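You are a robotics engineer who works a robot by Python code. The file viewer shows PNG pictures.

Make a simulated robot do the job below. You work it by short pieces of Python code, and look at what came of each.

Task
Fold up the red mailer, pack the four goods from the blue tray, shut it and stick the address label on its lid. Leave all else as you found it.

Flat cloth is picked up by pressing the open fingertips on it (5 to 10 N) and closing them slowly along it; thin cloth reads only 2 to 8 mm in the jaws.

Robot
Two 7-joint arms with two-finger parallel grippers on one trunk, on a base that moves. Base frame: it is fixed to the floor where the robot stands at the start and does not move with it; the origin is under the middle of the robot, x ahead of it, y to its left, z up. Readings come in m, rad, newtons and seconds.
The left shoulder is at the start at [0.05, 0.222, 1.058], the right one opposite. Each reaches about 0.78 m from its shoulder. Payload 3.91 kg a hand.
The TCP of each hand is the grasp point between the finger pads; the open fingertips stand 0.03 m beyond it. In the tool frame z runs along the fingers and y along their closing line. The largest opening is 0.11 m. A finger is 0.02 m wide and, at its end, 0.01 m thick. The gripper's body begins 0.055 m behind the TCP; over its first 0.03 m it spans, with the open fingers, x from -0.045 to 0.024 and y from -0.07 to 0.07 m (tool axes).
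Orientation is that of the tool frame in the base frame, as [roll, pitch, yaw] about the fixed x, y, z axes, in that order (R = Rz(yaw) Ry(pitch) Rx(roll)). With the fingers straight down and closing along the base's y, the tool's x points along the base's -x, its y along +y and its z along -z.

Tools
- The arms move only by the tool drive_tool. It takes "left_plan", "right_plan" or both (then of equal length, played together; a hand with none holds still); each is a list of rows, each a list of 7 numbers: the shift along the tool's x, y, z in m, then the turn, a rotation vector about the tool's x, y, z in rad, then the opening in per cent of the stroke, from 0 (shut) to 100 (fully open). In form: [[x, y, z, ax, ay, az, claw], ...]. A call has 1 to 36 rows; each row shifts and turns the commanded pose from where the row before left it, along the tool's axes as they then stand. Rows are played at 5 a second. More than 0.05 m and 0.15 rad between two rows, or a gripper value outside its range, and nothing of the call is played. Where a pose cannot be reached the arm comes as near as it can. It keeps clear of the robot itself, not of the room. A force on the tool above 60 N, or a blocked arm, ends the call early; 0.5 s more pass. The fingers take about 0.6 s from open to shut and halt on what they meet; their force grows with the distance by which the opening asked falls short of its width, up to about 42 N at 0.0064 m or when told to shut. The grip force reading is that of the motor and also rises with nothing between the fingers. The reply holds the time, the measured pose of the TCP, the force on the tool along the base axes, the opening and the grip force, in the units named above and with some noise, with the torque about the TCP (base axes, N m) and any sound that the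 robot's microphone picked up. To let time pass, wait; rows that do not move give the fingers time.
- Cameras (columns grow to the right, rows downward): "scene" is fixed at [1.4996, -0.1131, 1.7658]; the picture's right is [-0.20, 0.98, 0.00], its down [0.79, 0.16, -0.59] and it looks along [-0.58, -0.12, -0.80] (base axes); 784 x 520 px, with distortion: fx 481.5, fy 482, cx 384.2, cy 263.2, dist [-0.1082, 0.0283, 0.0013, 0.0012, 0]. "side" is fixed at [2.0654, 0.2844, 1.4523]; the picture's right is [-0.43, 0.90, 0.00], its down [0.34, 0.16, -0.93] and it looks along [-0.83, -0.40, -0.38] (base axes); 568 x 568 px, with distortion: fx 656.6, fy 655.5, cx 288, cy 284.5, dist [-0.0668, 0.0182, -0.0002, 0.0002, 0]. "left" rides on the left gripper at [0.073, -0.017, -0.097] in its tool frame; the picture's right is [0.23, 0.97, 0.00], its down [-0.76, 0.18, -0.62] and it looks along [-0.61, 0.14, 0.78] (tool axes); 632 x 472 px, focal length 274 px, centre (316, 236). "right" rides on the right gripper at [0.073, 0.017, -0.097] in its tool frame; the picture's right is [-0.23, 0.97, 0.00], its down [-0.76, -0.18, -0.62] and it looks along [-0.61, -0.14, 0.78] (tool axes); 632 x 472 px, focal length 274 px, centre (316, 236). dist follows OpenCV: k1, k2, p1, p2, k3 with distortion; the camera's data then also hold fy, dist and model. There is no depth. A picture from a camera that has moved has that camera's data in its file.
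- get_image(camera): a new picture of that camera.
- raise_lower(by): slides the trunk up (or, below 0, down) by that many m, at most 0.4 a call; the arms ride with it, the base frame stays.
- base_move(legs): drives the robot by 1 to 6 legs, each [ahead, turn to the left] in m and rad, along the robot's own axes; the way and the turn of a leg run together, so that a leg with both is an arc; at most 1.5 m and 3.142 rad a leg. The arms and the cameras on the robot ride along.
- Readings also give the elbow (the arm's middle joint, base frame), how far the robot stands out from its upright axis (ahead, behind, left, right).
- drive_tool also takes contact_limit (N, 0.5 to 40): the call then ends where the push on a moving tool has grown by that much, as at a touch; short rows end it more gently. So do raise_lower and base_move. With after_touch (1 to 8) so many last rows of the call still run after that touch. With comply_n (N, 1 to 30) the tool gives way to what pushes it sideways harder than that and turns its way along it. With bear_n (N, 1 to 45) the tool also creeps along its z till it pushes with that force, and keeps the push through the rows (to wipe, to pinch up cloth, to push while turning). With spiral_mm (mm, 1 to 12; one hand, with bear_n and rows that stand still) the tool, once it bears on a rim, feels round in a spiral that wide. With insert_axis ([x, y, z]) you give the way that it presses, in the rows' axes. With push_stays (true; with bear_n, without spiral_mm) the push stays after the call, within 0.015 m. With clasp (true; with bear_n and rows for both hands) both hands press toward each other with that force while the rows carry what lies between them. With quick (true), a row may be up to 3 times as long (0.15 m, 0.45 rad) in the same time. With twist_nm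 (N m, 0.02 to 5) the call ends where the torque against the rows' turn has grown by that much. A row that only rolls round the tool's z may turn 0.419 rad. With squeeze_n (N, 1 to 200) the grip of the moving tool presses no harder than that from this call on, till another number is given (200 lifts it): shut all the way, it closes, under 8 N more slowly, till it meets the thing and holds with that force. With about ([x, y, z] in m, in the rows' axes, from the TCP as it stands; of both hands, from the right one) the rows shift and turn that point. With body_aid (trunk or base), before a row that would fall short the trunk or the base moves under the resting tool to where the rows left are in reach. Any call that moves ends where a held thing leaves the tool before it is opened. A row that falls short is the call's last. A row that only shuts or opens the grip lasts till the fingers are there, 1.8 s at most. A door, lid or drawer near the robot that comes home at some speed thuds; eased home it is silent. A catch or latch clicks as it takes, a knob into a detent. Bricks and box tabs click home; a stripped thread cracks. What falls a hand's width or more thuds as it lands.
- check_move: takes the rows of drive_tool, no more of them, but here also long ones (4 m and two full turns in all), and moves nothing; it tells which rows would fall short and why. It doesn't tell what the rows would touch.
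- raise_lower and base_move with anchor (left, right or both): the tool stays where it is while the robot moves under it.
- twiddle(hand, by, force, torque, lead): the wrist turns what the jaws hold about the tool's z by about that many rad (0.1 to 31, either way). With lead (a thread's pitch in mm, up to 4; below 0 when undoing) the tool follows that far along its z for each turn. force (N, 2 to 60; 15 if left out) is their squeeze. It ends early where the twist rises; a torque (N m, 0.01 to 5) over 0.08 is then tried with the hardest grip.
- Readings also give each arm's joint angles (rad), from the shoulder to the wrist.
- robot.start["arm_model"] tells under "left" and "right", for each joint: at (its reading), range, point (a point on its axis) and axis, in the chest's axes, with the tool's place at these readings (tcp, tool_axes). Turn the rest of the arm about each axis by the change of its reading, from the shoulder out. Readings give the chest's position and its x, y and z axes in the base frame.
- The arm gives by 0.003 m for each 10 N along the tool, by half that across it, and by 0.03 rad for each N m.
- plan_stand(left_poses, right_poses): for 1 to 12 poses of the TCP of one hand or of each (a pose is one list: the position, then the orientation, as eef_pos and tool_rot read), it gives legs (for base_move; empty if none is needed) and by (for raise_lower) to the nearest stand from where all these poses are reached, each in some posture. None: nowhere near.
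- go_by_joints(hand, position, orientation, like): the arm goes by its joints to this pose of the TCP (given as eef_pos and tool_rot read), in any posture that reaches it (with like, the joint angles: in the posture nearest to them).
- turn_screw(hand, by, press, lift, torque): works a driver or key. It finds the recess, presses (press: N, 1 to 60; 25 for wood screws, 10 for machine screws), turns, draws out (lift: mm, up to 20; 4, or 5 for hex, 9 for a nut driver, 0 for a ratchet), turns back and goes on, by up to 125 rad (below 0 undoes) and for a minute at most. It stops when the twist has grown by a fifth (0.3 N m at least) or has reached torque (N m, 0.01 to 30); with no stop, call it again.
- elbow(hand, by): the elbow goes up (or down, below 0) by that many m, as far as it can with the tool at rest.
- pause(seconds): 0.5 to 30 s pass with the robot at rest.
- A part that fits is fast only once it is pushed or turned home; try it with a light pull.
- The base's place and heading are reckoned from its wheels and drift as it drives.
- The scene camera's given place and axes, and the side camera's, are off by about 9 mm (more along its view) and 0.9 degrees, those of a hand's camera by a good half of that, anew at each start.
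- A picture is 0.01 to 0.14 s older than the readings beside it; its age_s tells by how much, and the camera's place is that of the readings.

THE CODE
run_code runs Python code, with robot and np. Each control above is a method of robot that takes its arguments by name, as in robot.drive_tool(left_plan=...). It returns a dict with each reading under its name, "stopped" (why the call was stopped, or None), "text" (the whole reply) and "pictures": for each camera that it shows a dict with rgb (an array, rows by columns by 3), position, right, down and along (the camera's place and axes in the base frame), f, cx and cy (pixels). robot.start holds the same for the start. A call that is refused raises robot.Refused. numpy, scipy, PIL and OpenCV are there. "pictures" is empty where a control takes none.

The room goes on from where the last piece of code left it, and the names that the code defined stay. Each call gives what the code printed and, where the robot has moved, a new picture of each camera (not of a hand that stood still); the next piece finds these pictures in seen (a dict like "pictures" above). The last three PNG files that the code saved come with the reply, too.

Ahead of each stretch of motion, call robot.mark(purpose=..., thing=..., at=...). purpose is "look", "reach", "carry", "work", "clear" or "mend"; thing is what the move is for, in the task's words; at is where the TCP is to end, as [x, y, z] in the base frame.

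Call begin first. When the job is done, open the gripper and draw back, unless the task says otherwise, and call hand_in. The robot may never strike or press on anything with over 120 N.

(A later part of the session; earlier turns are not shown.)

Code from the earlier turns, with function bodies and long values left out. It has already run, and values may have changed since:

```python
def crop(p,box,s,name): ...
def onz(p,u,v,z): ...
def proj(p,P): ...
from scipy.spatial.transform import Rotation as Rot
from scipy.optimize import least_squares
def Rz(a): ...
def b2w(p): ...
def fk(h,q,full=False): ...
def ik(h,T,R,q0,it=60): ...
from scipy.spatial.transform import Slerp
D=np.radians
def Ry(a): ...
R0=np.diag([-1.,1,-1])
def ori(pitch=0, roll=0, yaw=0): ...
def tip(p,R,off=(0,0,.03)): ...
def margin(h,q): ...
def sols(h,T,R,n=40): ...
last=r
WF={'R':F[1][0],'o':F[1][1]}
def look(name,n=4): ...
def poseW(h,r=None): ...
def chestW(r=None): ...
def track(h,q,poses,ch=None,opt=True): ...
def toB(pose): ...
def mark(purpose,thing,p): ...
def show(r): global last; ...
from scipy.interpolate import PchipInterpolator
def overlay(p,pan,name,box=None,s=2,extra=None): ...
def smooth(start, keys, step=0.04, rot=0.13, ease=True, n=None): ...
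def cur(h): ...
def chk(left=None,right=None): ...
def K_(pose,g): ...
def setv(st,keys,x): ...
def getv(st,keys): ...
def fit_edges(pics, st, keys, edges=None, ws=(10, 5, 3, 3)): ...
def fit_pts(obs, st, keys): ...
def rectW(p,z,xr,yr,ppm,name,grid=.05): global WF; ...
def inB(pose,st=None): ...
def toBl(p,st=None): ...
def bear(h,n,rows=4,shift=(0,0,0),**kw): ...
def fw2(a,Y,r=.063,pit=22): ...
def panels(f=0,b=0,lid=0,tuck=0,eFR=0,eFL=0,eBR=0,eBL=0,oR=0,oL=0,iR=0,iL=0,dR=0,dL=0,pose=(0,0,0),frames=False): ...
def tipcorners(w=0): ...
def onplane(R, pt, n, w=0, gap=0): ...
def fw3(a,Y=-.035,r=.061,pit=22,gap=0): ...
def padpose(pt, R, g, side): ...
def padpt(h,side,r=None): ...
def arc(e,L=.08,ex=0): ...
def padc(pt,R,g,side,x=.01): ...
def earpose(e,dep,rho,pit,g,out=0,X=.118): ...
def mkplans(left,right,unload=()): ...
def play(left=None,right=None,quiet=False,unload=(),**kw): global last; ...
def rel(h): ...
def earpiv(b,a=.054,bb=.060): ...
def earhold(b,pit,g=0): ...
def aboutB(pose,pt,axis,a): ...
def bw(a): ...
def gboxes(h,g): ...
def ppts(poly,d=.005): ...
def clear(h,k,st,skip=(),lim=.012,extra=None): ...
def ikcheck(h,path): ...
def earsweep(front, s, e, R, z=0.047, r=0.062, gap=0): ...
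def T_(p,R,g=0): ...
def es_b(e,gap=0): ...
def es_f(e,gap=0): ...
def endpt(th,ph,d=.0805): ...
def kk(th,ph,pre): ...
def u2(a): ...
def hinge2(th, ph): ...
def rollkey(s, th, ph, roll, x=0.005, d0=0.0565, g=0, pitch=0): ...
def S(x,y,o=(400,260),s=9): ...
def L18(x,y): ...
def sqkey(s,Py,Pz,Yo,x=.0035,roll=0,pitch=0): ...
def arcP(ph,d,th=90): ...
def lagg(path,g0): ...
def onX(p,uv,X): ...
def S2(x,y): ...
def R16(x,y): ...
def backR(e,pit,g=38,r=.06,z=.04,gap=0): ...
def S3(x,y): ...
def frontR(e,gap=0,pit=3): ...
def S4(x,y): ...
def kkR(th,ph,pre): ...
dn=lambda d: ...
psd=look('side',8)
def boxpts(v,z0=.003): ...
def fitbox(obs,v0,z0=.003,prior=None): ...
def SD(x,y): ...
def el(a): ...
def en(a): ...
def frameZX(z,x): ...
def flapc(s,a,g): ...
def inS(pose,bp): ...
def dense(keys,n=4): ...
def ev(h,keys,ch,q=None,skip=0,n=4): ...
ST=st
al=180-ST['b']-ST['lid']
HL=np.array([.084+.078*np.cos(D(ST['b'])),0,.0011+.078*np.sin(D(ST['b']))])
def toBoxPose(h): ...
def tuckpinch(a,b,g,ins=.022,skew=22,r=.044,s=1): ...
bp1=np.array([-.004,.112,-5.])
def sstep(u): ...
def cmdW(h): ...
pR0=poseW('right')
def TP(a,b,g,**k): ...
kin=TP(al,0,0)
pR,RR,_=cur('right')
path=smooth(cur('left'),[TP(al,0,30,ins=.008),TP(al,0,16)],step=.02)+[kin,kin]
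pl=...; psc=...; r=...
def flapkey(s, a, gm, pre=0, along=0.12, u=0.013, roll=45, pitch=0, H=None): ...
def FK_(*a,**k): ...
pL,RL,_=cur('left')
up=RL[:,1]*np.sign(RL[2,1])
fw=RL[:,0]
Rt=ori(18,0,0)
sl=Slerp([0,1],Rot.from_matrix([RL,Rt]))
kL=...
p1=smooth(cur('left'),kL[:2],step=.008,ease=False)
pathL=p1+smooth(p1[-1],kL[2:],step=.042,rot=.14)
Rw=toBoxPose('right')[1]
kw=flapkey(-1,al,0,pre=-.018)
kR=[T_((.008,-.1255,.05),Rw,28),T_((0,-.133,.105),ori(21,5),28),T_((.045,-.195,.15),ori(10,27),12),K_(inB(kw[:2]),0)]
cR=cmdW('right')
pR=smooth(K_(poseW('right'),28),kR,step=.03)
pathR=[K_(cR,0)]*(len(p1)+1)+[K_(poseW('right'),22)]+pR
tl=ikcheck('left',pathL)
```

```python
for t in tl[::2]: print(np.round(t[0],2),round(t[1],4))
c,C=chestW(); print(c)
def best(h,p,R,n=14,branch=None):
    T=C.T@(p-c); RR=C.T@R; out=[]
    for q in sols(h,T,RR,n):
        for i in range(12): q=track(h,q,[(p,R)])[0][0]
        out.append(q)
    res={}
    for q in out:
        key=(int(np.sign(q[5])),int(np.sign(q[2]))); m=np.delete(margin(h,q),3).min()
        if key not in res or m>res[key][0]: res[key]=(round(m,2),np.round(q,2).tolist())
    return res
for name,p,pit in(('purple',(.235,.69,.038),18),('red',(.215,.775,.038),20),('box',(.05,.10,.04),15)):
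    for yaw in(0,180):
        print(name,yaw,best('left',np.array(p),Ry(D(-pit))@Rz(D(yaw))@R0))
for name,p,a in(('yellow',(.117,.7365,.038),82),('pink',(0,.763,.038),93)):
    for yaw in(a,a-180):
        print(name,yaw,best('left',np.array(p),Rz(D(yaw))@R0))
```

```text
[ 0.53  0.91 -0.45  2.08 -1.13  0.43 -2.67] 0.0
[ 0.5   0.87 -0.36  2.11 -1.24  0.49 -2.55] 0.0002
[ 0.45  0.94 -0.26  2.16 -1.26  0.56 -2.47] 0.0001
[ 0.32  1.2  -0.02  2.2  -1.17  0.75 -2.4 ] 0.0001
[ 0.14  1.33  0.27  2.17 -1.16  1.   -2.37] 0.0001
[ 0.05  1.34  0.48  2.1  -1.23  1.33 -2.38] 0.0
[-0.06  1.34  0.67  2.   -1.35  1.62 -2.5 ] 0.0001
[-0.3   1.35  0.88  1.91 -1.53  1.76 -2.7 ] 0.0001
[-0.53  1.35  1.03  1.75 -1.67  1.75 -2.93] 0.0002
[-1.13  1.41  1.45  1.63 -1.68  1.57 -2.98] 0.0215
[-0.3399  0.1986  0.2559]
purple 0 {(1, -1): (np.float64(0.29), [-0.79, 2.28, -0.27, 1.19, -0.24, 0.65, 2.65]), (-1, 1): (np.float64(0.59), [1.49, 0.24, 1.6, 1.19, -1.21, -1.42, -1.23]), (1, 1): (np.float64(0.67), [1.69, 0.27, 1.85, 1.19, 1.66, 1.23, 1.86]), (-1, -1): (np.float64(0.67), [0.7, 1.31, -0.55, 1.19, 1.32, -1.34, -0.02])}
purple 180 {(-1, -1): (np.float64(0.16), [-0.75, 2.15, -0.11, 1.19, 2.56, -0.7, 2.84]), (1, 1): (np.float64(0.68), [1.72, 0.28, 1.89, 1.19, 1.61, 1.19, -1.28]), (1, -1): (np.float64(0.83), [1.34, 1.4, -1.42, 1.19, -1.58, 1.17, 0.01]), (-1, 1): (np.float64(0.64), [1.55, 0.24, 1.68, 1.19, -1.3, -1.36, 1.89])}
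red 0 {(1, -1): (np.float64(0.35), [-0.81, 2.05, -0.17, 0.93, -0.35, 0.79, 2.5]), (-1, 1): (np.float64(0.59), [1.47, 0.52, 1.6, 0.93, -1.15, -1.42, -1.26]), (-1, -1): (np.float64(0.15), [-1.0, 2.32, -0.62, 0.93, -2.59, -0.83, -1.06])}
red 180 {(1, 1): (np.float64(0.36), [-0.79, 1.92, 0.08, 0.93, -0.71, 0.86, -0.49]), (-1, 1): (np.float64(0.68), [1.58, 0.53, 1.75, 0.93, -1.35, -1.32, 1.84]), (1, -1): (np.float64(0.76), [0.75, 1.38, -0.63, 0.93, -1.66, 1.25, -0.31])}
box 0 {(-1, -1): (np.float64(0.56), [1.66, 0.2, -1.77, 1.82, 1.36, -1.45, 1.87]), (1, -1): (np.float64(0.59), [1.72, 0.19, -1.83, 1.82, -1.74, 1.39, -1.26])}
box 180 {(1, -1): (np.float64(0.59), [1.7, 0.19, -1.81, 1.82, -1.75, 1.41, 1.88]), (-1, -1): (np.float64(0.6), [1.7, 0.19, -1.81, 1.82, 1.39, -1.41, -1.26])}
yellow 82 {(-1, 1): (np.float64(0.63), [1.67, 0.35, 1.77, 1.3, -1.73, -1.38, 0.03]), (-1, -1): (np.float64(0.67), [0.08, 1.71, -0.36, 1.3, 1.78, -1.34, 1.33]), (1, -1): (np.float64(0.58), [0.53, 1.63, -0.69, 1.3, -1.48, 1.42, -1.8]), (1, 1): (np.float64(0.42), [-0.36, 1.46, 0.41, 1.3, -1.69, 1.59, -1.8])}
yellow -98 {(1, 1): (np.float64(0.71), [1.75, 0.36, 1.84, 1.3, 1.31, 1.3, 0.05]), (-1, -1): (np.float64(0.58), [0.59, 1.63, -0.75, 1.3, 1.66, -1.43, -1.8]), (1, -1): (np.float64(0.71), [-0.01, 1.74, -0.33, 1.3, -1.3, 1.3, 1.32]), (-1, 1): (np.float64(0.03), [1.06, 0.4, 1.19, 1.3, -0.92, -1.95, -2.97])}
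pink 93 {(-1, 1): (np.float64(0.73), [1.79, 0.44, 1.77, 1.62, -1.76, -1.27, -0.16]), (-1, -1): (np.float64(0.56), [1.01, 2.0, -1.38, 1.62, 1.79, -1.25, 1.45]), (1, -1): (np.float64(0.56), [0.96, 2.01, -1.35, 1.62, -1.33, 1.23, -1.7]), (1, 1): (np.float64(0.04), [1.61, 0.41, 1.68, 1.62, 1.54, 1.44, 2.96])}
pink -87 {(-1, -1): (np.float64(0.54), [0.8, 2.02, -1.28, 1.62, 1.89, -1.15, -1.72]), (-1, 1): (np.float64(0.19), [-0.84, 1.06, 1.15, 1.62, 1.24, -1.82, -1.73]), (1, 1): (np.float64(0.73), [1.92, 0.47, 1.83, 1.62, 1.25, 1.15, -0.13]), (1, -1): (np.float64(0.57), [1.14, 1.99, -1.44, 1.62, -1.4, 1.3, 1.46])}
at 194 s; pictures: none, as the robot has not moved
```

```python
def fkW(h,q):
    c,C=chestW(); T,R=fk(h,q); return c+C@T,C@R
def qfor(h,p,R,q0):
    q=np.array(q0,float)
    for i in range(14): q,e,_=track(h,q,[(p,R)])[0]
    return q,e
def jpath(h,start,qs,gs,pos=None,step=.045,rot=.14):
    # orientation from a blend of joint angles; position from the keys
    n=len(qs); keys=[]
    for i in range(n-1):
        for u in np.linspace(0,1,7)[1:]:
            p,R=fkW(h,qs[i]+(qs[i+1]-qs[i])*u); keys.append([p,R,gs[i]+(gs[i+1]-gs[i])*u])
    return smooth(start,[tuple(k) for k in keys],step=step,rot=rot)
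def cardpts():
    a,b=np.array([.197,.21,0]),np.array([.228,.63,0]); up=np.array([.15,-.011,.265])
    return np.array([a+(b-a)*u+up*v for u in np.linspace(0,1,43) for v in np.linspace(0,1,31)])
EX={'card':cardpts()}
def flip(pit=18,yaw=0): return Rz(D(yaw))@Ry(D(-pit))@Rz(np.pi)@R0
pLook=np.array([.17,.72,.16]); qL,e=qfor('left',pLook,flip(),[1.34,1.4,-1.42,1.19,-1.58,1.17,0.01]); print(np.round(qL,2),e)
Rback=Rot.from_rotvec(RL[:,2]*D(14)).as_matrix()@RL
kOut=(pL+up*.034-RL[:,2]*.052,Rback,62)
q1=track('left',np.array(last['left_joint angles']),[(k[0],k[1]) for k in p1+[kOut]])[-1][0]; print(np.round(q1,2))
pj=jpath('left',kOut,[q1,qL],[62,72])
for k in pj: print(np.round(k[0],3),np.round(k[1][:,2],2),clear('left',k,{**ST,'tuck':60},lim=.03,extra=EX))
```

```text
[ 1.15  1.6  -0.88  1.36 -1.61  1.52 -0.03] 4.100030861327346e-05
[ 0.29  0.81 -0.02  2.17 -1.21  0.71 -2.79]
[0.119 0.263 0.245] [ 0.28 -0.96  0.08] []
[0.129 0.265 0.233] [ 0.29 -0.96  0.  ] [('dL', 'tip+', 25), ('dL', 'f+', 28)]
[0.14  0.269 0.222] [ 0.29 -0.95 -0.07] [('dL', 'tip+', 16), ('dL', 'f+', 20)]
[0.15  0.274 0.211] [ 0.29 -0.95 -0.15] [('dL', 'tip+', 7), ('dL', 'f+', 13)]
[0.16  0.282 0.201] [ 0.31 -0.92 -0.22] [('dL', 'tip+', 0), ('dL', 'tip-', 21), ('dL', 'f+', 11)]
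[0.17  0.293 0.191] [ 0.33 -0.9  -0.29] [('dL', 'tip+', 1), ('dL', 'tip-', 3), ('dL', 'f+', 18), ('dL', 'f-', 16)]
[0.18  0.307 0.182] [ 0.34 -0.87 -0.36] [('dL', 'tip+', 14), ('dL', 'tip-', -4), ('dL', 'f-', 13)]
[0.189 0.321 0.174] [ 0.34 -0.84 -0.43] [('dL', 'tip+', 30), ('dL', 'tip-', 11), ('dL', 'f-', 20)]
[0.198 0.337 0.168] [ 0.37 -0.8  -0.48] []
[0.207 0.355 0.161] [ 0.39 -0.75 -0.53] []
[0.214 0.374 0.156] [ 0.39 -0.71 -0.59] []
[0.219 0.394 0.153] [ 0.39 -0.66 -0.64] [('card', 'tip-', 22)]
[0.224 0.415 0.15 ] [ 0.42 -0.61 -0.67] [('card', 'tip-', 15), ('card', 'f-', 27)]
[0.228 0.437 0.148] [ 0.43 -0.56 -0.71] [('card', 'tip-', 9), ('card', 'f-', 21)]
[0.231 0.46  0.146] [ 0.43 -0.51 -0.75] [('card', 'tip-', 7), ('card', 'f-', 18)]
[0.233 0.483 0.145] [ 0.43 -0.45 -0.78] [('card', 'tip-', 4), ('card', 'f-', 16)]
[0.233 0.506 0.145] [ 0.43 -0.4  -0.81] [('card', 'tip-', 6), ('card', 'f-', 18)]
[0.231 0.53  0.146] [ 0.44 -0.35 -0.83] [('card', 'tip-', 9), ('card', 'f-', 22)]
[0.228 0.553 0.147] [ 0.44 -0.3  -0.85] [('card', 'tip-', 14), ('card', 'f-', 26)]
[0.225 0.577 0.148] [ 0.43 -0.25 -0.87] [('card', 'tip-', 20)]
[0.22 0.6  0.15] [ 0.41 -0.21 -0.89] [('card', 'tip-', 28)]
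[0.215 0.623 0.151] [ 0.4  -0.16 -0.9 ] []
[0.208 0.645 0.153] [ 0.39 -0.12 -0.91] []
[0.199 0.667 0.155] [ 0.37 -0.08 -0.92] []
[0.188 0.688 0.157] [ 0.35 -0.05 -0.94] []
[0.176 0.71  0.159] [ 0.32 -0.01 -0.95] []
[0.17 0.72 0.16] [ 0.31  0.   -0.95] []
at 194 s; pictures: none, as the robot has not moved
```

```python
N=len(pj); Pk=PchipInterpolator([-1,5,11,18,N-1],np.array([kOut[0],[.108,.325,.25],[.112,.43,.235],[.135,.59,.20],pLook]))
pj2=[(Pk(i),k[1],k[2]) for i,k in enumerate(pj)]
mid=smooth(p1[-1],[kOut],step=.025,ease=False)
pathL=p1+mid+pj2
for k in mid+pj2:
    c_=clear('left',k,{**ST,'tuck':60},lim=.025,extra=EX)
    if c_: print(np.round(k[0],3),c_)
tl=ikcheck('left',pathL); print([np.round(t[2],2) for t in tl[::4]]); print(len(pathL))
ok=chk(left=pathL,right=pathR)
if ok:
    mark('reach','purple good in the blue tray',pathL[-1][0])
    r=play(left=pathL,right=pathR,unload=('right',),squeeze_n=200); rel('right')
    pl=look('left',6); pr=look('right',3); psc=look('scene',4); ST['tuck']=58
    crop(pl,(0,0,632,330),1.9,'a.png'); overlay(psc,panels(**ST),'b.png',box=(280,130,520,400),s=3.8); overlay(pr,panels(**ST),'c.png',s=1.6)
```

```text
left ik err 0.0002 min margins [0.79 1.04 1.66 0.32 1.16 0.34 0.24] at [28 32 25  7 31 27  5]
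[array([-0.08,  0.6 ,  0.1 ]), array([-0.1 ,  0.6 ,  0.07]), array([-0.12,  0.62,  0.09]), array([-0.14,  0.67,  0.18]), array([-0.16,  0.68,  0.19]), array([-0.17,  0.69,  0.19]), array([-0.18,  0.69,  0.2 ]), array([-0.18,  0.69,  0.22]), array([-0.16,  0.69,  0.25])]
33
check: every row is in reach
t 201.8 stopped: None
left tcp [0.1695 0.7199 0.159 ] tip [0.1786 0.72   0.1305] F [-1.6  0.2  0.2] T [-0.02  0.03  0.03] open 0.0795 grip 0.0 q [-0.36  1.52  0.7   1.37 -1.69  1.59 -0.02]
right tcp [ 0.1589 -0.1414  0.2079] tip [ 0.1607 -0.1205  0.1866] F [-0.3  0.3  0.2] T [ 0.03 -0.02 -0.03] open 0.0 grip 32.2 q [ 1.48  0.58 -0.91  0.84  1.9  -1.84  0.28]
  >> left joints allow a turn about the tool's z of: [2.967, -2.967]
  >> right joints allow a turn about the tool's z of: [2.793, -3.316]
  >> stops so far: 1, the hardest at 79 N
right tip in blank [ 0.132  -0.2104  0.1866] yaw,pitch,roll [-0.1 -0.2 44.6]
at 202 s; pictures: scene, right, left, side, a.png, b.png, c.png
```

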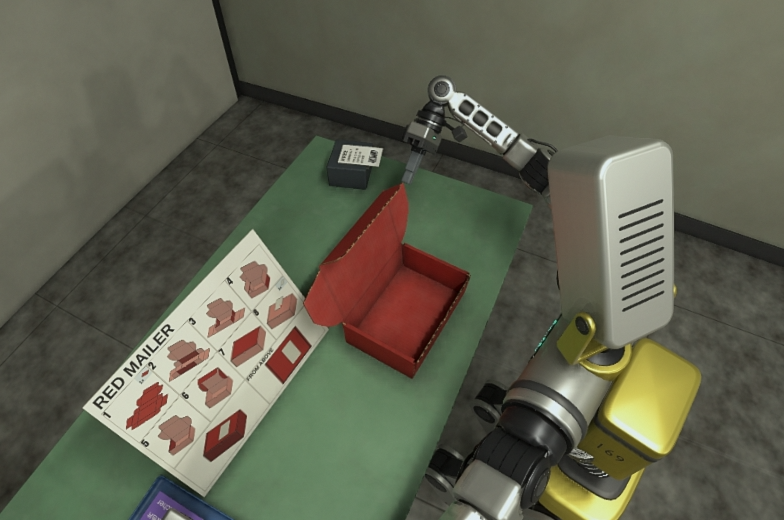

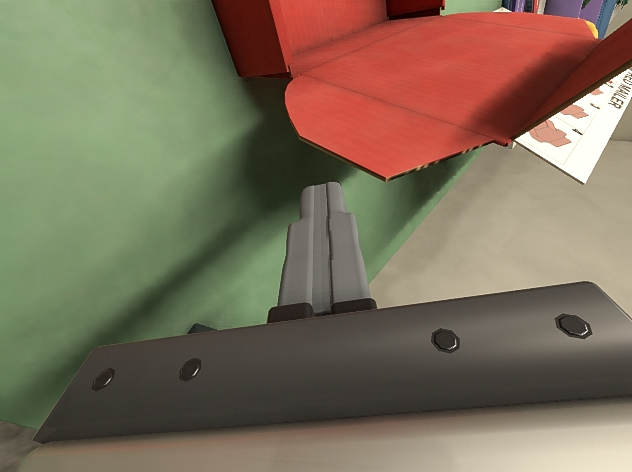

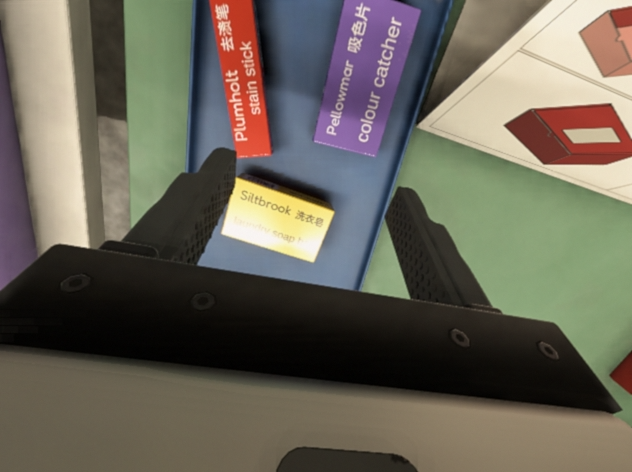

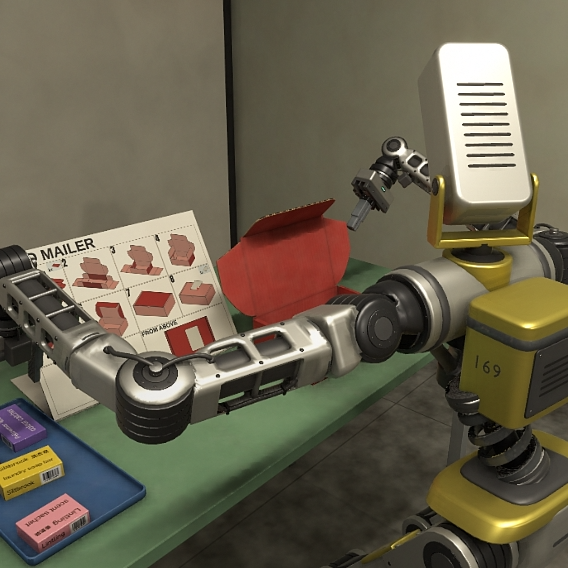

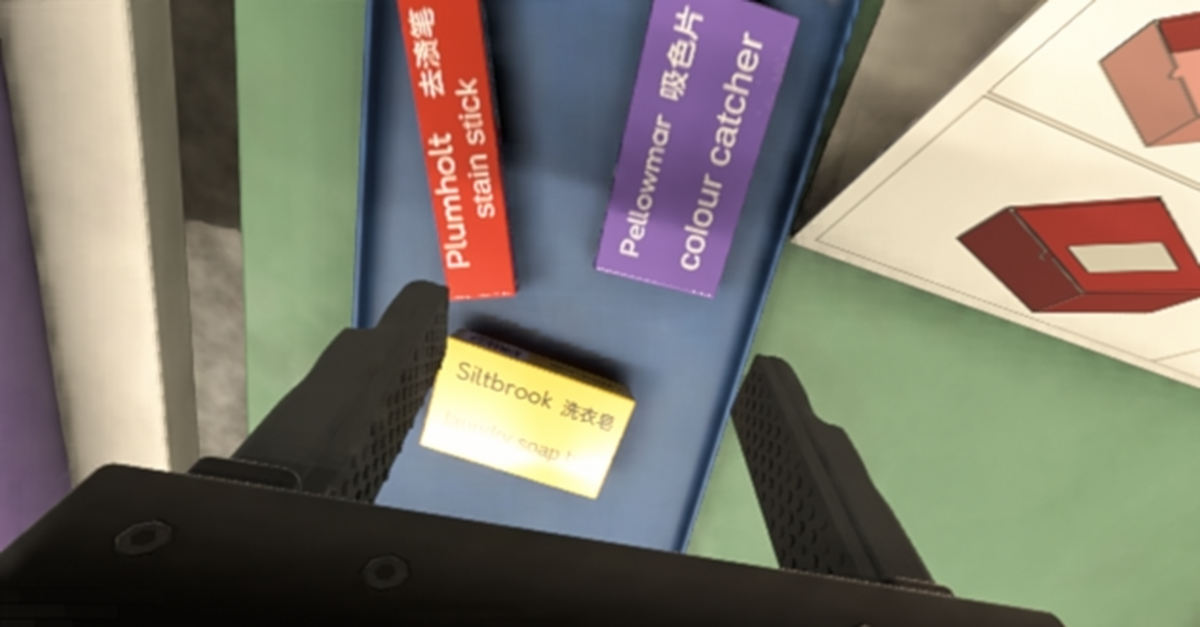

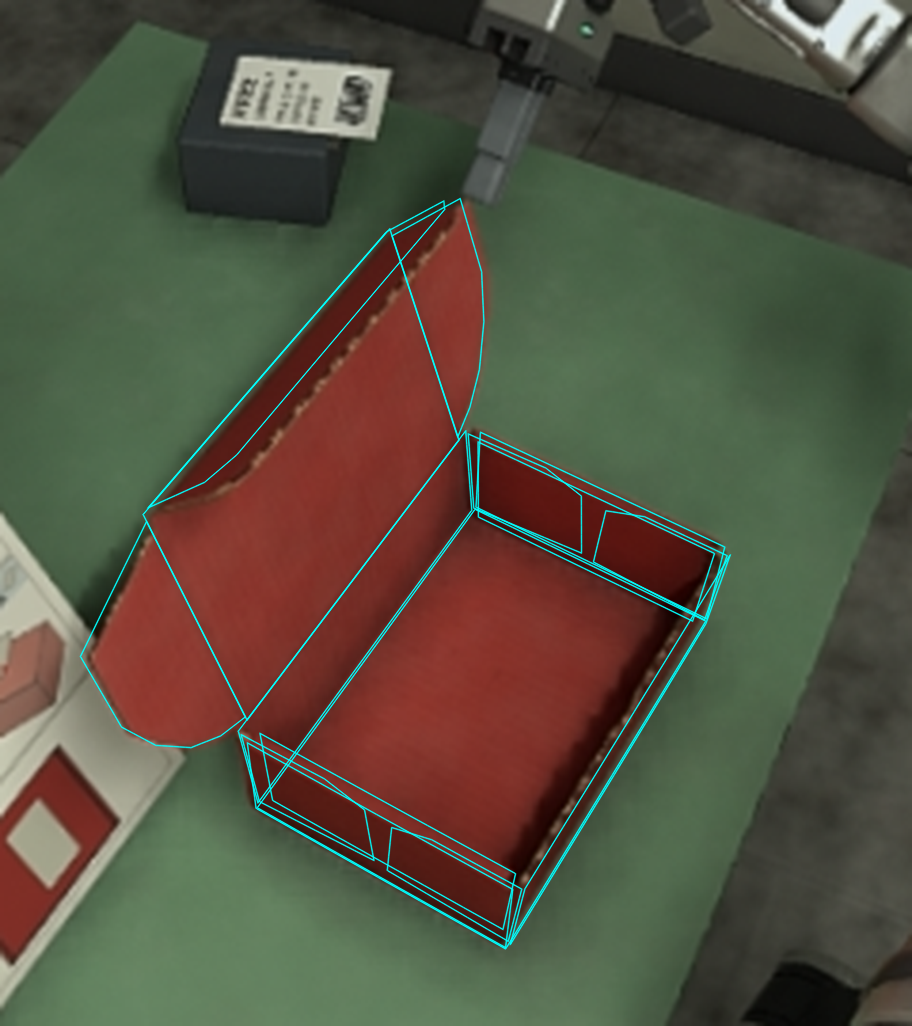

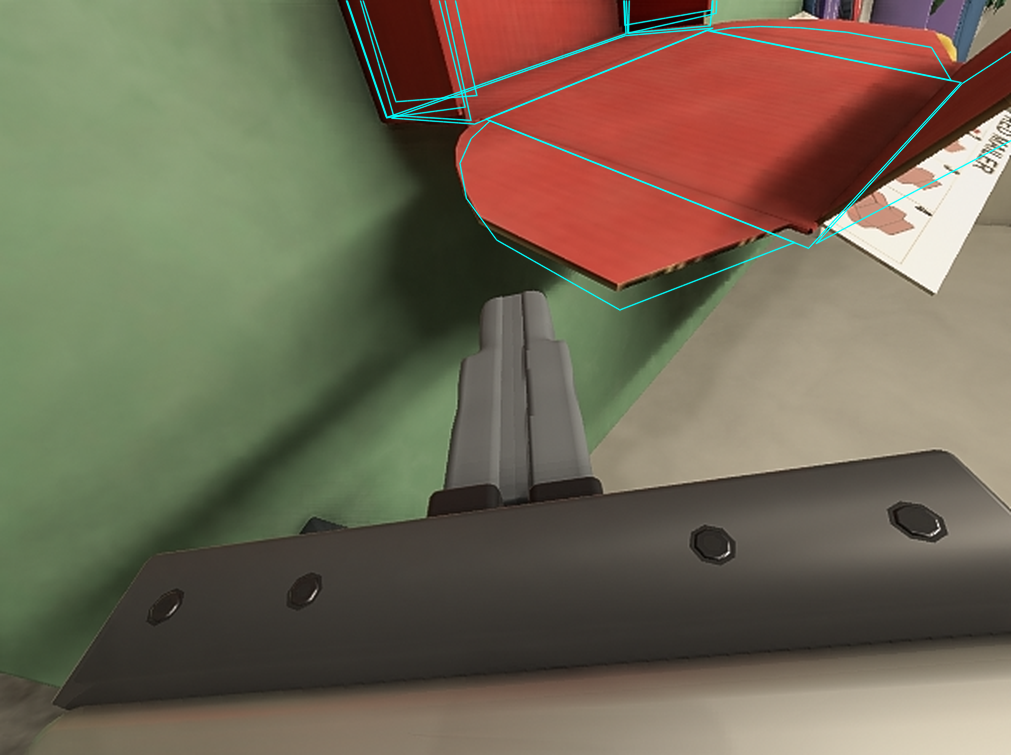

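```python
psd2=look('side',8)
print('tray change',np.abs(psd2['rgb'][400:568,0:150].astype(int)-psd['rgb'][400:568,0:150]).mean())
def LC(x,y): return np.array(S(x,y,(0,0),1.9))
for n,uv in(('pur near right',(712,297)),('pur near left',(597,270)),('pur far right',(800,17))): print(n,onz(pl,*LC(*uv),.022))
def fitbox(obs,v0,z0=None):
    def f(v):
        P=boxpts(v[:6],v[6] if z0 is None else z0); return np.concatenate([proj(p,P[i])[0]-uv for p,i,uv in obs])
    o=least_squares(f,list(v0)+[.003],x_scale=[.01,.01,1,.01,.01,.01,.01]); print(np.round(o.x,4),np.round(o.fun,1)); return o.x
pur=fitbox([(psd,5,SD(90,143)),(psd,4,SD(276,295)),(psd,7,SD(85,385)),(psd,3,SD(93,434)),(psd,0,SD(279,343)),(psc,5,np.array(S(362,244,(100,450),6))),
            (pl,4,LC(712,297)),(pl,7,LC(597,270)),(pl,5,LC(800,17))],[.255,.685,0,.1,.06,.02])
yel=fitbox([(psd,4,SD(293,392)),(psd,7,SD(379,497)),(psd,6,SD(20,645)),(psd,2,SD(38,724)),(psd,3,SD(388,572)),(pl,4,LC(635,400)),(pl,7,LC(597,498)),(pl,6,LC(420,445)),(pl,5,LC(448,335))],[.125,.73,85,.1,.05,.03])
for z in(.02,.03,.04): print(z,[onz(pl,*LC(*uv),z).round(4) for uv in((515,295),(449,300),(480,0),(397,0))])
rectW(pl,.022,(.03,.33),(.60,.86),3500,'a.png',grid=.02)
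crop(pl,(190,0,330,200),5,'b.png')
```

```text
tray change 15.849814814814815
pur near right [0.1918 0.665  0.022 ]
pur near left [0.1917 0.7193 0.022 ]
pur far right [0.3002 0.6624 0.022 ]
[ 0.2467  0.691  -1.0717  0.1098  0.0554  0.0161  0.0037] [ 0.3 -0.3  0.1  0.1  0.3 -0.5  0.6 -0.4  1.   0.1  0.1 -0.  -0.2  0.5
 -0.4 -1.  -0.6 -0.2]
[ 0.1166  0.7372 82.7432  0.0908  0.0555  0.0238  0.0038] [-0.3 -0.1 -0.1 -0.3 -0.2  0.3 -0.3  0.1  0.5 -0.2  0.2 -0.2 -0.4 -0.
  0.1 -0.1  0.3  0.4]
0.02 [array([0.1729, 0.7533, 0.02  ]), array([0.1643, 0.7819, 0.02  ]), array([0.2763, 0.7837, 0.02  ]), array([0.2689, 0.8137, 0.02  ])]
0.03 [array([0.174 , 0.7525, 0.03  ]), array([0.1657, 0.7799, 0.03  ]), array([0.2732, 0.7816, 0.03  ]), array([0.266 , 0.8105, 0.03  ])]
0.04 [array([0.175 , 0.7517, 0.04  ]), array([0.1671, 0.778 , 0.04  ]), array([0.2701, 0.7796, 0.04  ]), array([0.2632, 0.8072, 0.04  ])]
at 202 s; pictures: a.png, b.png
```

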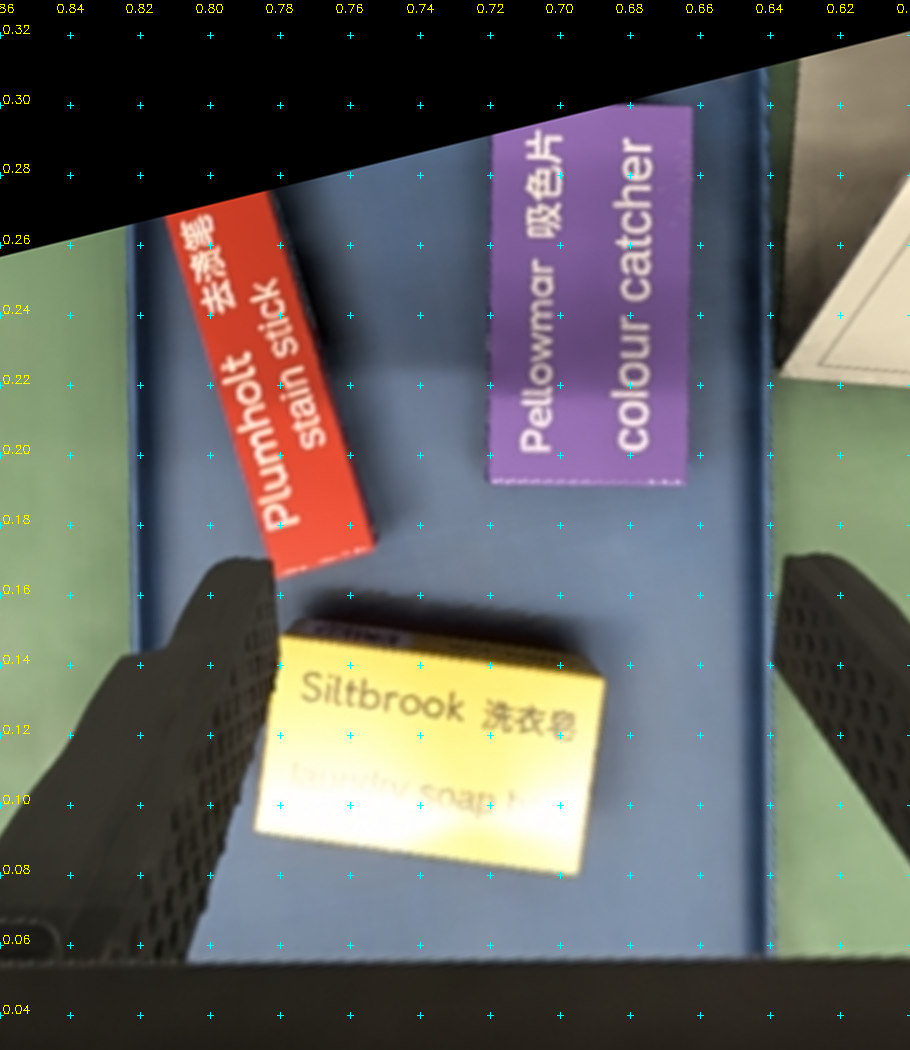

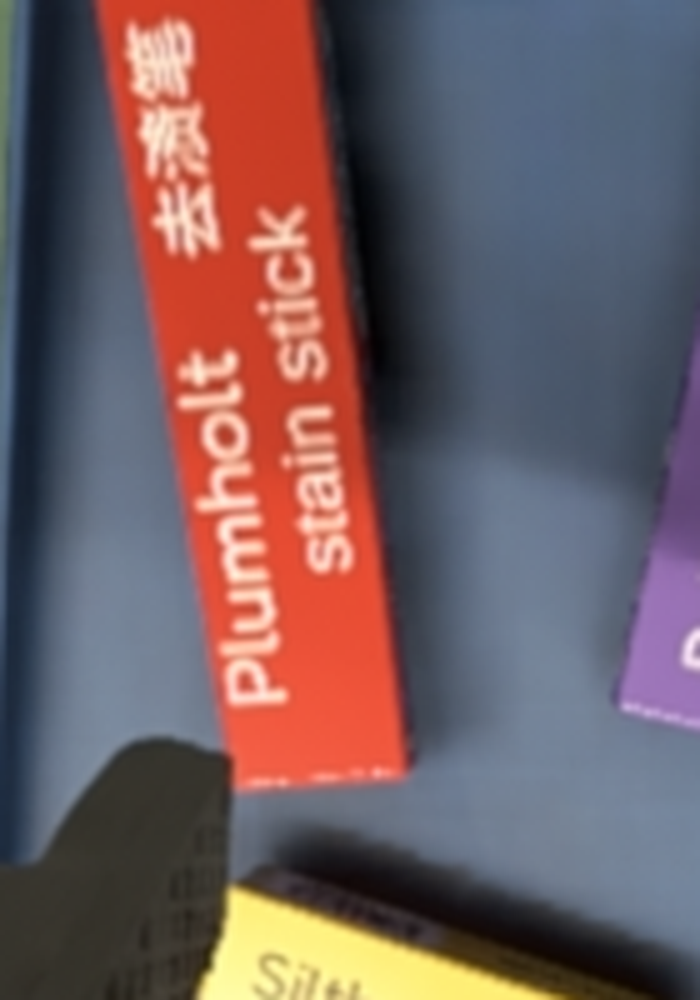

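```python
crop(psd2,(0,380,170,568),6,'a.png')
def TW(p,R,g): return K_(tip(p,R),g)
Rp=flip(10,pur[2]); gp=np.array([pur[0]-.003,pur[1],.009])
kp=[TW(gp+[-.012,0,.065],Rp,63),TW(gp+[-.002,0,.025],Rp,61),TW(gp,Rp,61)]
pick=smooth(cur('left'),kp,step=.03)
Rb=flip(10,0); pb_=np.array([.007,-.072,.0086])
kc=[TW(gp+[-.004,0,.035],Rp,0),TW((.17,.63,.11),Rp,0),TW((.05,.40,.135),flip(10,-3),0),T_((-.012,.08,.128),Rb,0),T_((-.008,-.045,.105),Rb,0),T_((.003,-.069,.055),Rb,0),T_(pb_,Rb,0)]
carry=smooth(pick[-1],kc,step=.047); print(len(pick),len(carry))
tl=ikcheck('left',pick+carry)
for t in tl[::3]: print(np.round(t[0],2),np.round(t[2],2))
ST['tuck']=68
for k in pick+carry:
    c_=clear('left',(k[0],k[1],k[2] or 50),ST,lim=.02,extra=EX)
    if c_: print(np.round(k[0],3),[x for x in c_ if x[0][0]!='e'])
chk(left=pick+carry); print(b2w(last['left_elbow']))
```

```text
7 23
left ik err 0.1802 min margins [0.02 0.02 1.15 0.18 1.25 0.49 1.28] at [23 23 23 18  0  0 29]
[-0.34  1.59  0.57  1.33 -1.61  1.51 -0.01] [-0.15  0.69  0.27]
[-0.72  1.98  0.33  1.09 -1.07  1.18 -0.12] [-0.09  0.65  0.34]
[-0.93  2.09  0.22  1.02 -0.8   0.97 -0.24] [-0.05  0.63  0.33]
[-0.66  2.07  0.11  1.14 -0.9   1.07 -0.15] [-0.08  0.64  0.36]
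[ 0.05  2.02 -0.21  1.73 -1.19  1.19  0.27] [-0.17  0.67  0.39]
[ 0.21  2.03 -0.14  2.17 -1.26  1.26  0.69] [-0.19  0.67  0.39]
[-0.26  2.17  0.46  2.33 -1.21  1.2   1.12] [-0.13  0.63  0.42]
[-0.75  2.47  1.02  2.21 -1.23  1.23  1.48] [-0.03  0.53  0.43]
[-1.13  2.55  1.41  2.08 -1.4   1.37  1.64] [0.02 0.5  0.37]
[-1.13  2.55  1.29  2.08 -1.49  1.14  1.69] [0.02 0.5  0.36]
[0.234 0.691 0.076] [('card', 'tip+', 19)]
[0.238 0.691 0.051] [('card', 'tip+', 17), ('card', 'f+', 13), ('table', 'tip+', 20), ('table', 'tip-', 20)]
[0.238 0.691 0.039] [('card', 'tip+', 17), ('card', 'f+', 12), ('table', 'tip+', 7), ('table', 'tip-', 7)]
[0.238 0.691 0.048] [('table', 'tip+', 17), ('table', 'tip-', 17)]
[0.037 0.036 0.099] [('iR', 'tip+', 16), ('iR', 'f+', 12)]
[0.042 0.03  0.059] [('oR', 'tip+', 19), ('oR', 'f+', 13), ('iR', 'tip+', 11), ('iR', 'f+', 5)]
[0.043 0.029 0.038] [('base', 'tip+', 5), ('base', 'tip-', 5), ('oR', 'tip+', 19), ('oR', 'f+', 13), ('oR', 'body', 7), ('iR', 'tip+', 10), ('iR', 'f+', 4), ('iR', 'body', 6), ('table', 'tip+', 7), ('table', 'tip-', 7)]
check: left hand would fall short: row 24, 25, 26, 27, 28, 29 (row 24: joint 1, 2 at its end (1 is at the shoulder); short by 0.027 m and 0.0 rad; another posture of the arm reaches the last pose; with body_aid the robot looks for a place from which the rows are in reach)
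[-0.1628  0.6919  0.2501]
at 202 s; pictures: scene, side, a.png
```

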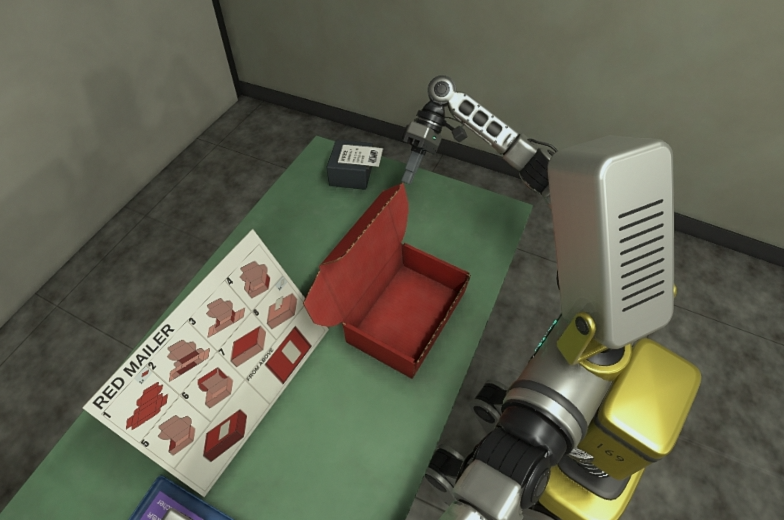

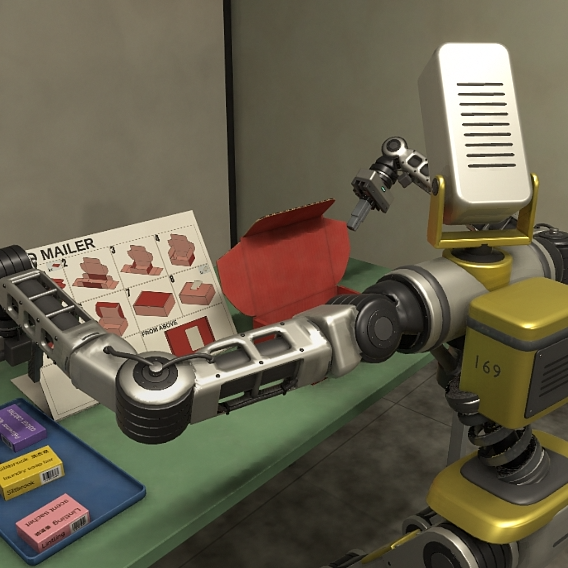

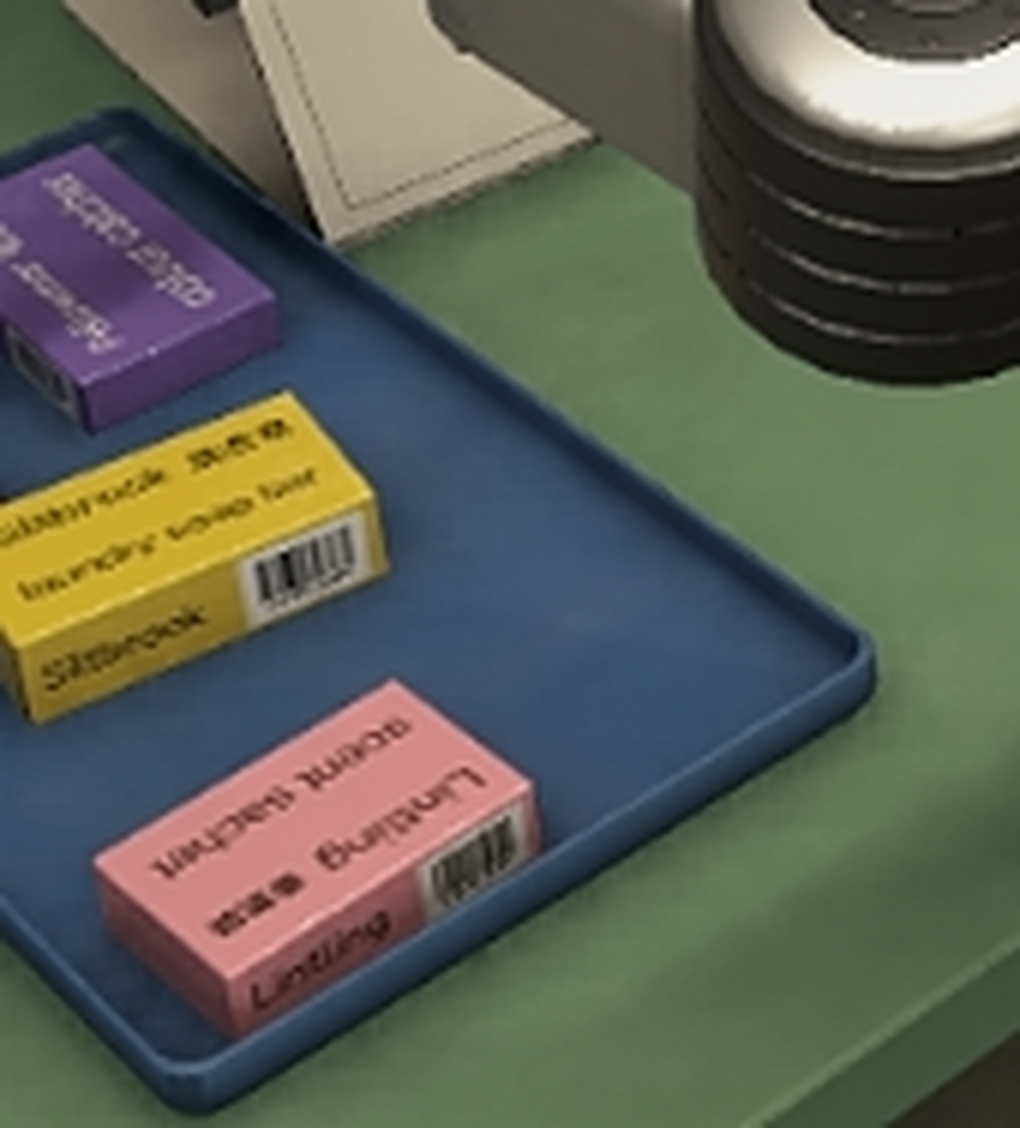

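```python
q0=np.array(last['left_joint angles'])
kpre=TW(gp+[-.02,.002,.075],Rp,63); c,C=chestW()
for seed in ([1.5,1.3,-1.3,1.1,-1.5,1.3,0],[1.2,1.3,-.9,1.1,-1.6,1.4,0],[1.8,1.2,-1.7,1.1,-1.3,1.2,0]):
    q,e=ik('left',C.T@(kpre[0]-c),C.T@kpre[1],seed)
    dev=[fkW('left',q0+(q-q0)*u) for u in np.linspace(0,1,9)]
    print(np.round(q,2),round(e,4),'elbow',np.round(C@fk('left',q,True)[2][3]+c,2)); print(np.round([d[0]+d[1][:,2]*.03 for d in dev],3).tolist())
    print([clear('left',(d[0],d[1],72),ST,lim=.03,extra=EX) for d in dev])
    t=track('left',q,[(k[0],k[1]) for k in pick[3:]+carry],opt=True); m=np.array([margin('left',x[0]) for x in t]); print(max(x[1] for x in t),np.round(m.min(0),2),np.round(t[-1][0],2))
```

```text
[ 1.53  1.37 -1.37  1.13 -1.64  1.54 -0.04] 0.0001 elbow [-0.1   0.67  0.26]
[[0.178, 0.721, 0.132], [0.178, 0.721, 0.114], [0.181, 0.717, 0.098], [0.186, 0.71, 0.085], [0.193, 0.702, 0.075], [0.201, 0.695, 0.07], [0.209, 0.69, 0.069], [0.217, 0.689, 0.074], [0.224, 0.693, 0.084]]
[[], [], [], [], [], [], [], [], []]
0.00016529787910165395 [1.01 0.37 0.74 0.18 1.22 0.22 1.3 ] [ 1.71 -0.04 -1.83  1.53 -1.6   1.34  1.71]
[ 1.24  1.34 -0.97  1.13 -1.75  1.61 -0.05] 0.0001 elbow [-0.1   0.67  0.24]
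[[0.178, 0.721, 0.132], [0.177, 0.724, 0.117], [0.178, 0.724, 0.103], [0.182, 0.72, 0.09], [0.188, 0.714, 0.08], [0.196, 0.707, 0.074], [0.205, 0.7, 0.073], [0.214, 0.695, 0.076], [0.224, 0.693, 0.084]]
[[], [], [], [], [], [], [], [], []]
0.00016570676820663833 [1.01 0.37 0.74 0.18 1.11 0.2  1.3 ] [ 1.71 -0.03 -1.83  1.53 -1.6   1.34  1.71]
[ 1.88  1.37 -1.82  1.13 -1.53  1.47 -0.04] 0.0 elbow [-0.1   0.67  0.28]
[[0.178, 0.721, 0.132], [0.18, 0.716, 0.11], [0.184, 0.708, 0.091], [0.191, 0.697, 0.076], [0.199, 0.686, 0.066], [0.208, 0.678, 0.062], [0.216, 0.675, 0.064], [0.221, 0.679, 0.071], [0.224, 0.693, 0.084]]
[[], [], [], [], [], [], [], [], []]
0.00015133211005913374 [1.   0.37 0.74 0.18 1.25 0.24 1.3 ] [ 1.71 -0.04 -1.83  1.53 -1.6   1.34  1.71]
at 202 s; pictures: none, as the robot has not moved
```

```python
q,e=ik('left',C.T@(kpre[0]-c),C.T@kpre[1],[1.5,1.3,-1.3,1.1,-1.5,1.3,0])
pB_,RB_=toB(kpre[:2])
mark('reach','purple good in the blue tray',TW(gp,Rp,0)[0])
r=robot.go_by_joints(hand='left',position=pB_.tolist(),orientation=Rot.from_matrix(RB_).as_euler('xyz').tolist(),like=q.tolist()); show(r)
pl=look('left',3)
def boxpan(v,n): P=boxpts(v[:6],v[6]); return {n:P[4:],n+'b':P[:4]}
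overlay(pl,{**boxpan(pur,'p'),**boxpan(yel,'y')},'a.png',s=1.8)
```

```text
t 206.0 stopped: None
left tcp [0.2184 0.6924 0.1136] tip [0.2234 0.6922 0.0841] F [ 0.2  0.2 -0.4] T [-0.01  0.01  0.  ] open 0.0795 grip 0.1 q [-0.63  1.98  0.27  1.12 -1.07  1.21 -0.12]
right tcp [ 0.1587 -0.1417  0.2076] tip [ 0.1604 -0.1207  0.1863] F [-0.5  0.1  0. ] T [-0.02  0.02  0.03] open 0.0 grip 32.3 q [ 1.49  0.59 -0.96  0.84  1.93 -1.82  0.27]
  >> stops so far: 1, the hardest at 79 N
at 206 s; pictures: scene, left, side, a.png
```

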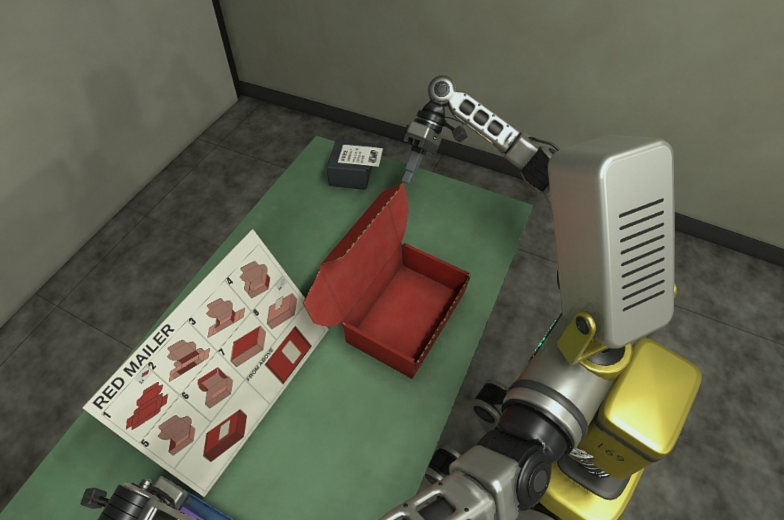

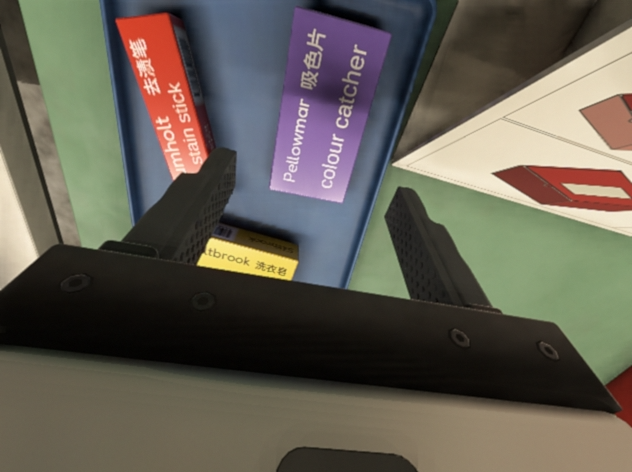

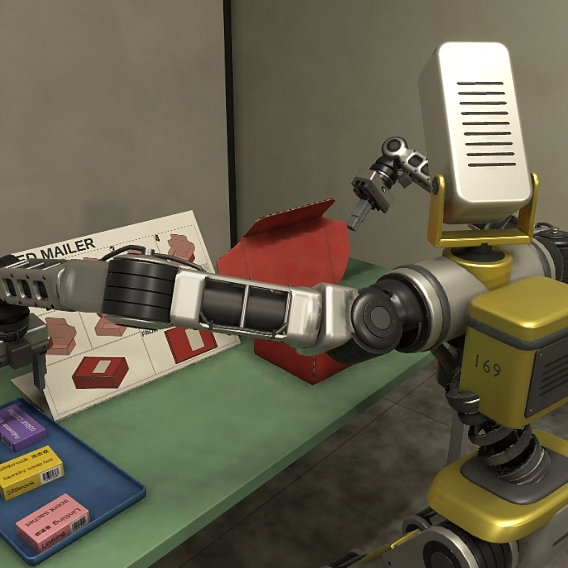

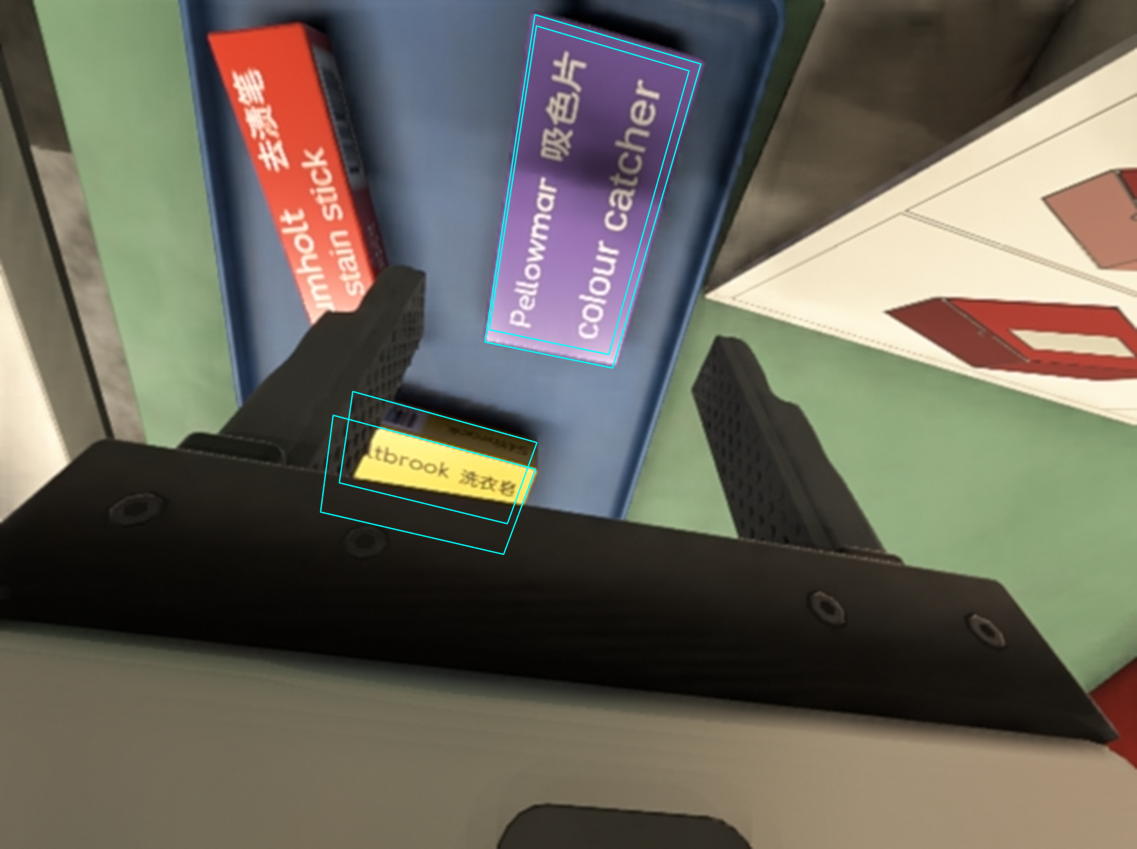

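```python
pl2=pl
pick=smooth(cur('left'),kp[1:],step=.03); print(len(pick))
tail=[T_((-.012,.08,.128),Rb,0),T_((-.008,-.045,.105),Rb,0),T_((.003,-.069,.055),Rb,0),T_(pb_,Rb,0)]
cands={'a':[TW((.15,.68,.09),Rp,0),TW((.03,.62,.11),Rp,0),TW((0,.42,.125),flip(10,-3),0)],
'b':[TW((.13,.69,.09),Rp,0),TW((0,.66,.11),Rp,0),TW((-.03,.45,.125),flip(10,-3),0)],
'c':[TW((.17,.66,.13),Rp,0),TW((.07,.58,.2),Rp,0),TW((.03,.38,.2),flip(10,-3),0)],
'd':[TW((.17,.66,.07),Rp,0),TW((.07,.60,.07),Rp,0),TW((.01,.42,.10),flip(10,-3),0)]}
for n,ks in cands.items():
    cr=smooth(pick[-1],[kc[0]]+ks+tail,step=.047); t=track('left',np.array(last['left_joint angles']),[(k[0],k[1]) for k in pick+cr])
    print(n,len(cr),round(max(x[1] for x in t),3),[np.round(x[0][:3],1).tolist() for x in t[4::3]]); chk(left=pick+cr)
```

```text
4
a 25 0.18 [[-0.9, 2.1, 0.2], [-0.2, 2.0, -0.1], [0.6, 2.2, -0.8], [0.8, 2.2, -0.8], [0.0, 1.8, 0.3], [-0.6, 2.4, 0.9], [-1.1, 2.5, 1.4], [-1.1, 2.5, 1.4], [-1.1, 2.5, 1.2]]
check: left hand would fall short: row 17, 23, 24, 25, 26, 27, 28, 29 (row 17: joint 4 at its end (1 is at the shoulder); short by 0.011 m and 0.0 rad; another posture of the arm reaches the last pose; with body_aid the robot looks for a place from which the rows are in reach)
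b 27 0.024 [[-0.9, 2.1, 0.2], [-0.3, 2.0, -0.1], [0.6, 2.2, -0.9], [1.0, 2.3, -1.0], [1.4, 1.9, -1.0], [2.2, 1.2, -1.8], [2.1, 0.7, -1.8], [2.0, 0.3, -1.7], [1.9, -0.0, -1.8]]
check: left hand would fall short: row 17, 18, 19, 20 (row 17: joint 4 at its end (1 is at the shoulder); short by 0.021 m and 0.0 rad; another posture of the arm reaches the last pose; with body_aid the robot looks for a place from which the rows are in reach)
c 24 0.18 [[-0.9, 2.1, 0.2], [-0.3, 2.0, -0.0], [0.4, 2.1, -0.4], [0.5, 2.1, -0.2], [-0.0, 2.2, 0.5], [-0.6, 2.5, 1.0], [-1.1, 2.5, 1.4], [-1.1, 2.5, 1.3]]
check: left hand would fall short: row 22, 23, 24, 25, 26, 27 (row 22: joint 1, 2 at its end (1 is at the shoulder); short by 0.019 m and 0.0 rad; another posture of the arm reaches the last pose; with body_aid the robot looks for a place from which the rows are in reach)
d 24 0.18 [[-0.9, 2.1, 0.2], [-0.2, 2.0, -0.1], [0.4, 2.1, -0.7], [0.5, 2.1, -0.6], [-0.3, 2.1, 0.5], [-0.8, 2.5, 1.0], [-1.1, 2.5, 1.4], [-1.1, 2.5, 1.3]]
check: left hand would fall short: row 22, 23, 24, 25, 26, 27 (row 22: joint 1, 2 at its end (1 is at the shoulder); short by 0.029 m and 0.0 rad; another posture of the arm reaches the last pose; with body_aid the robot looks for a place from which the rows are in reach)
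at 206 s; pictures: scene, side
```

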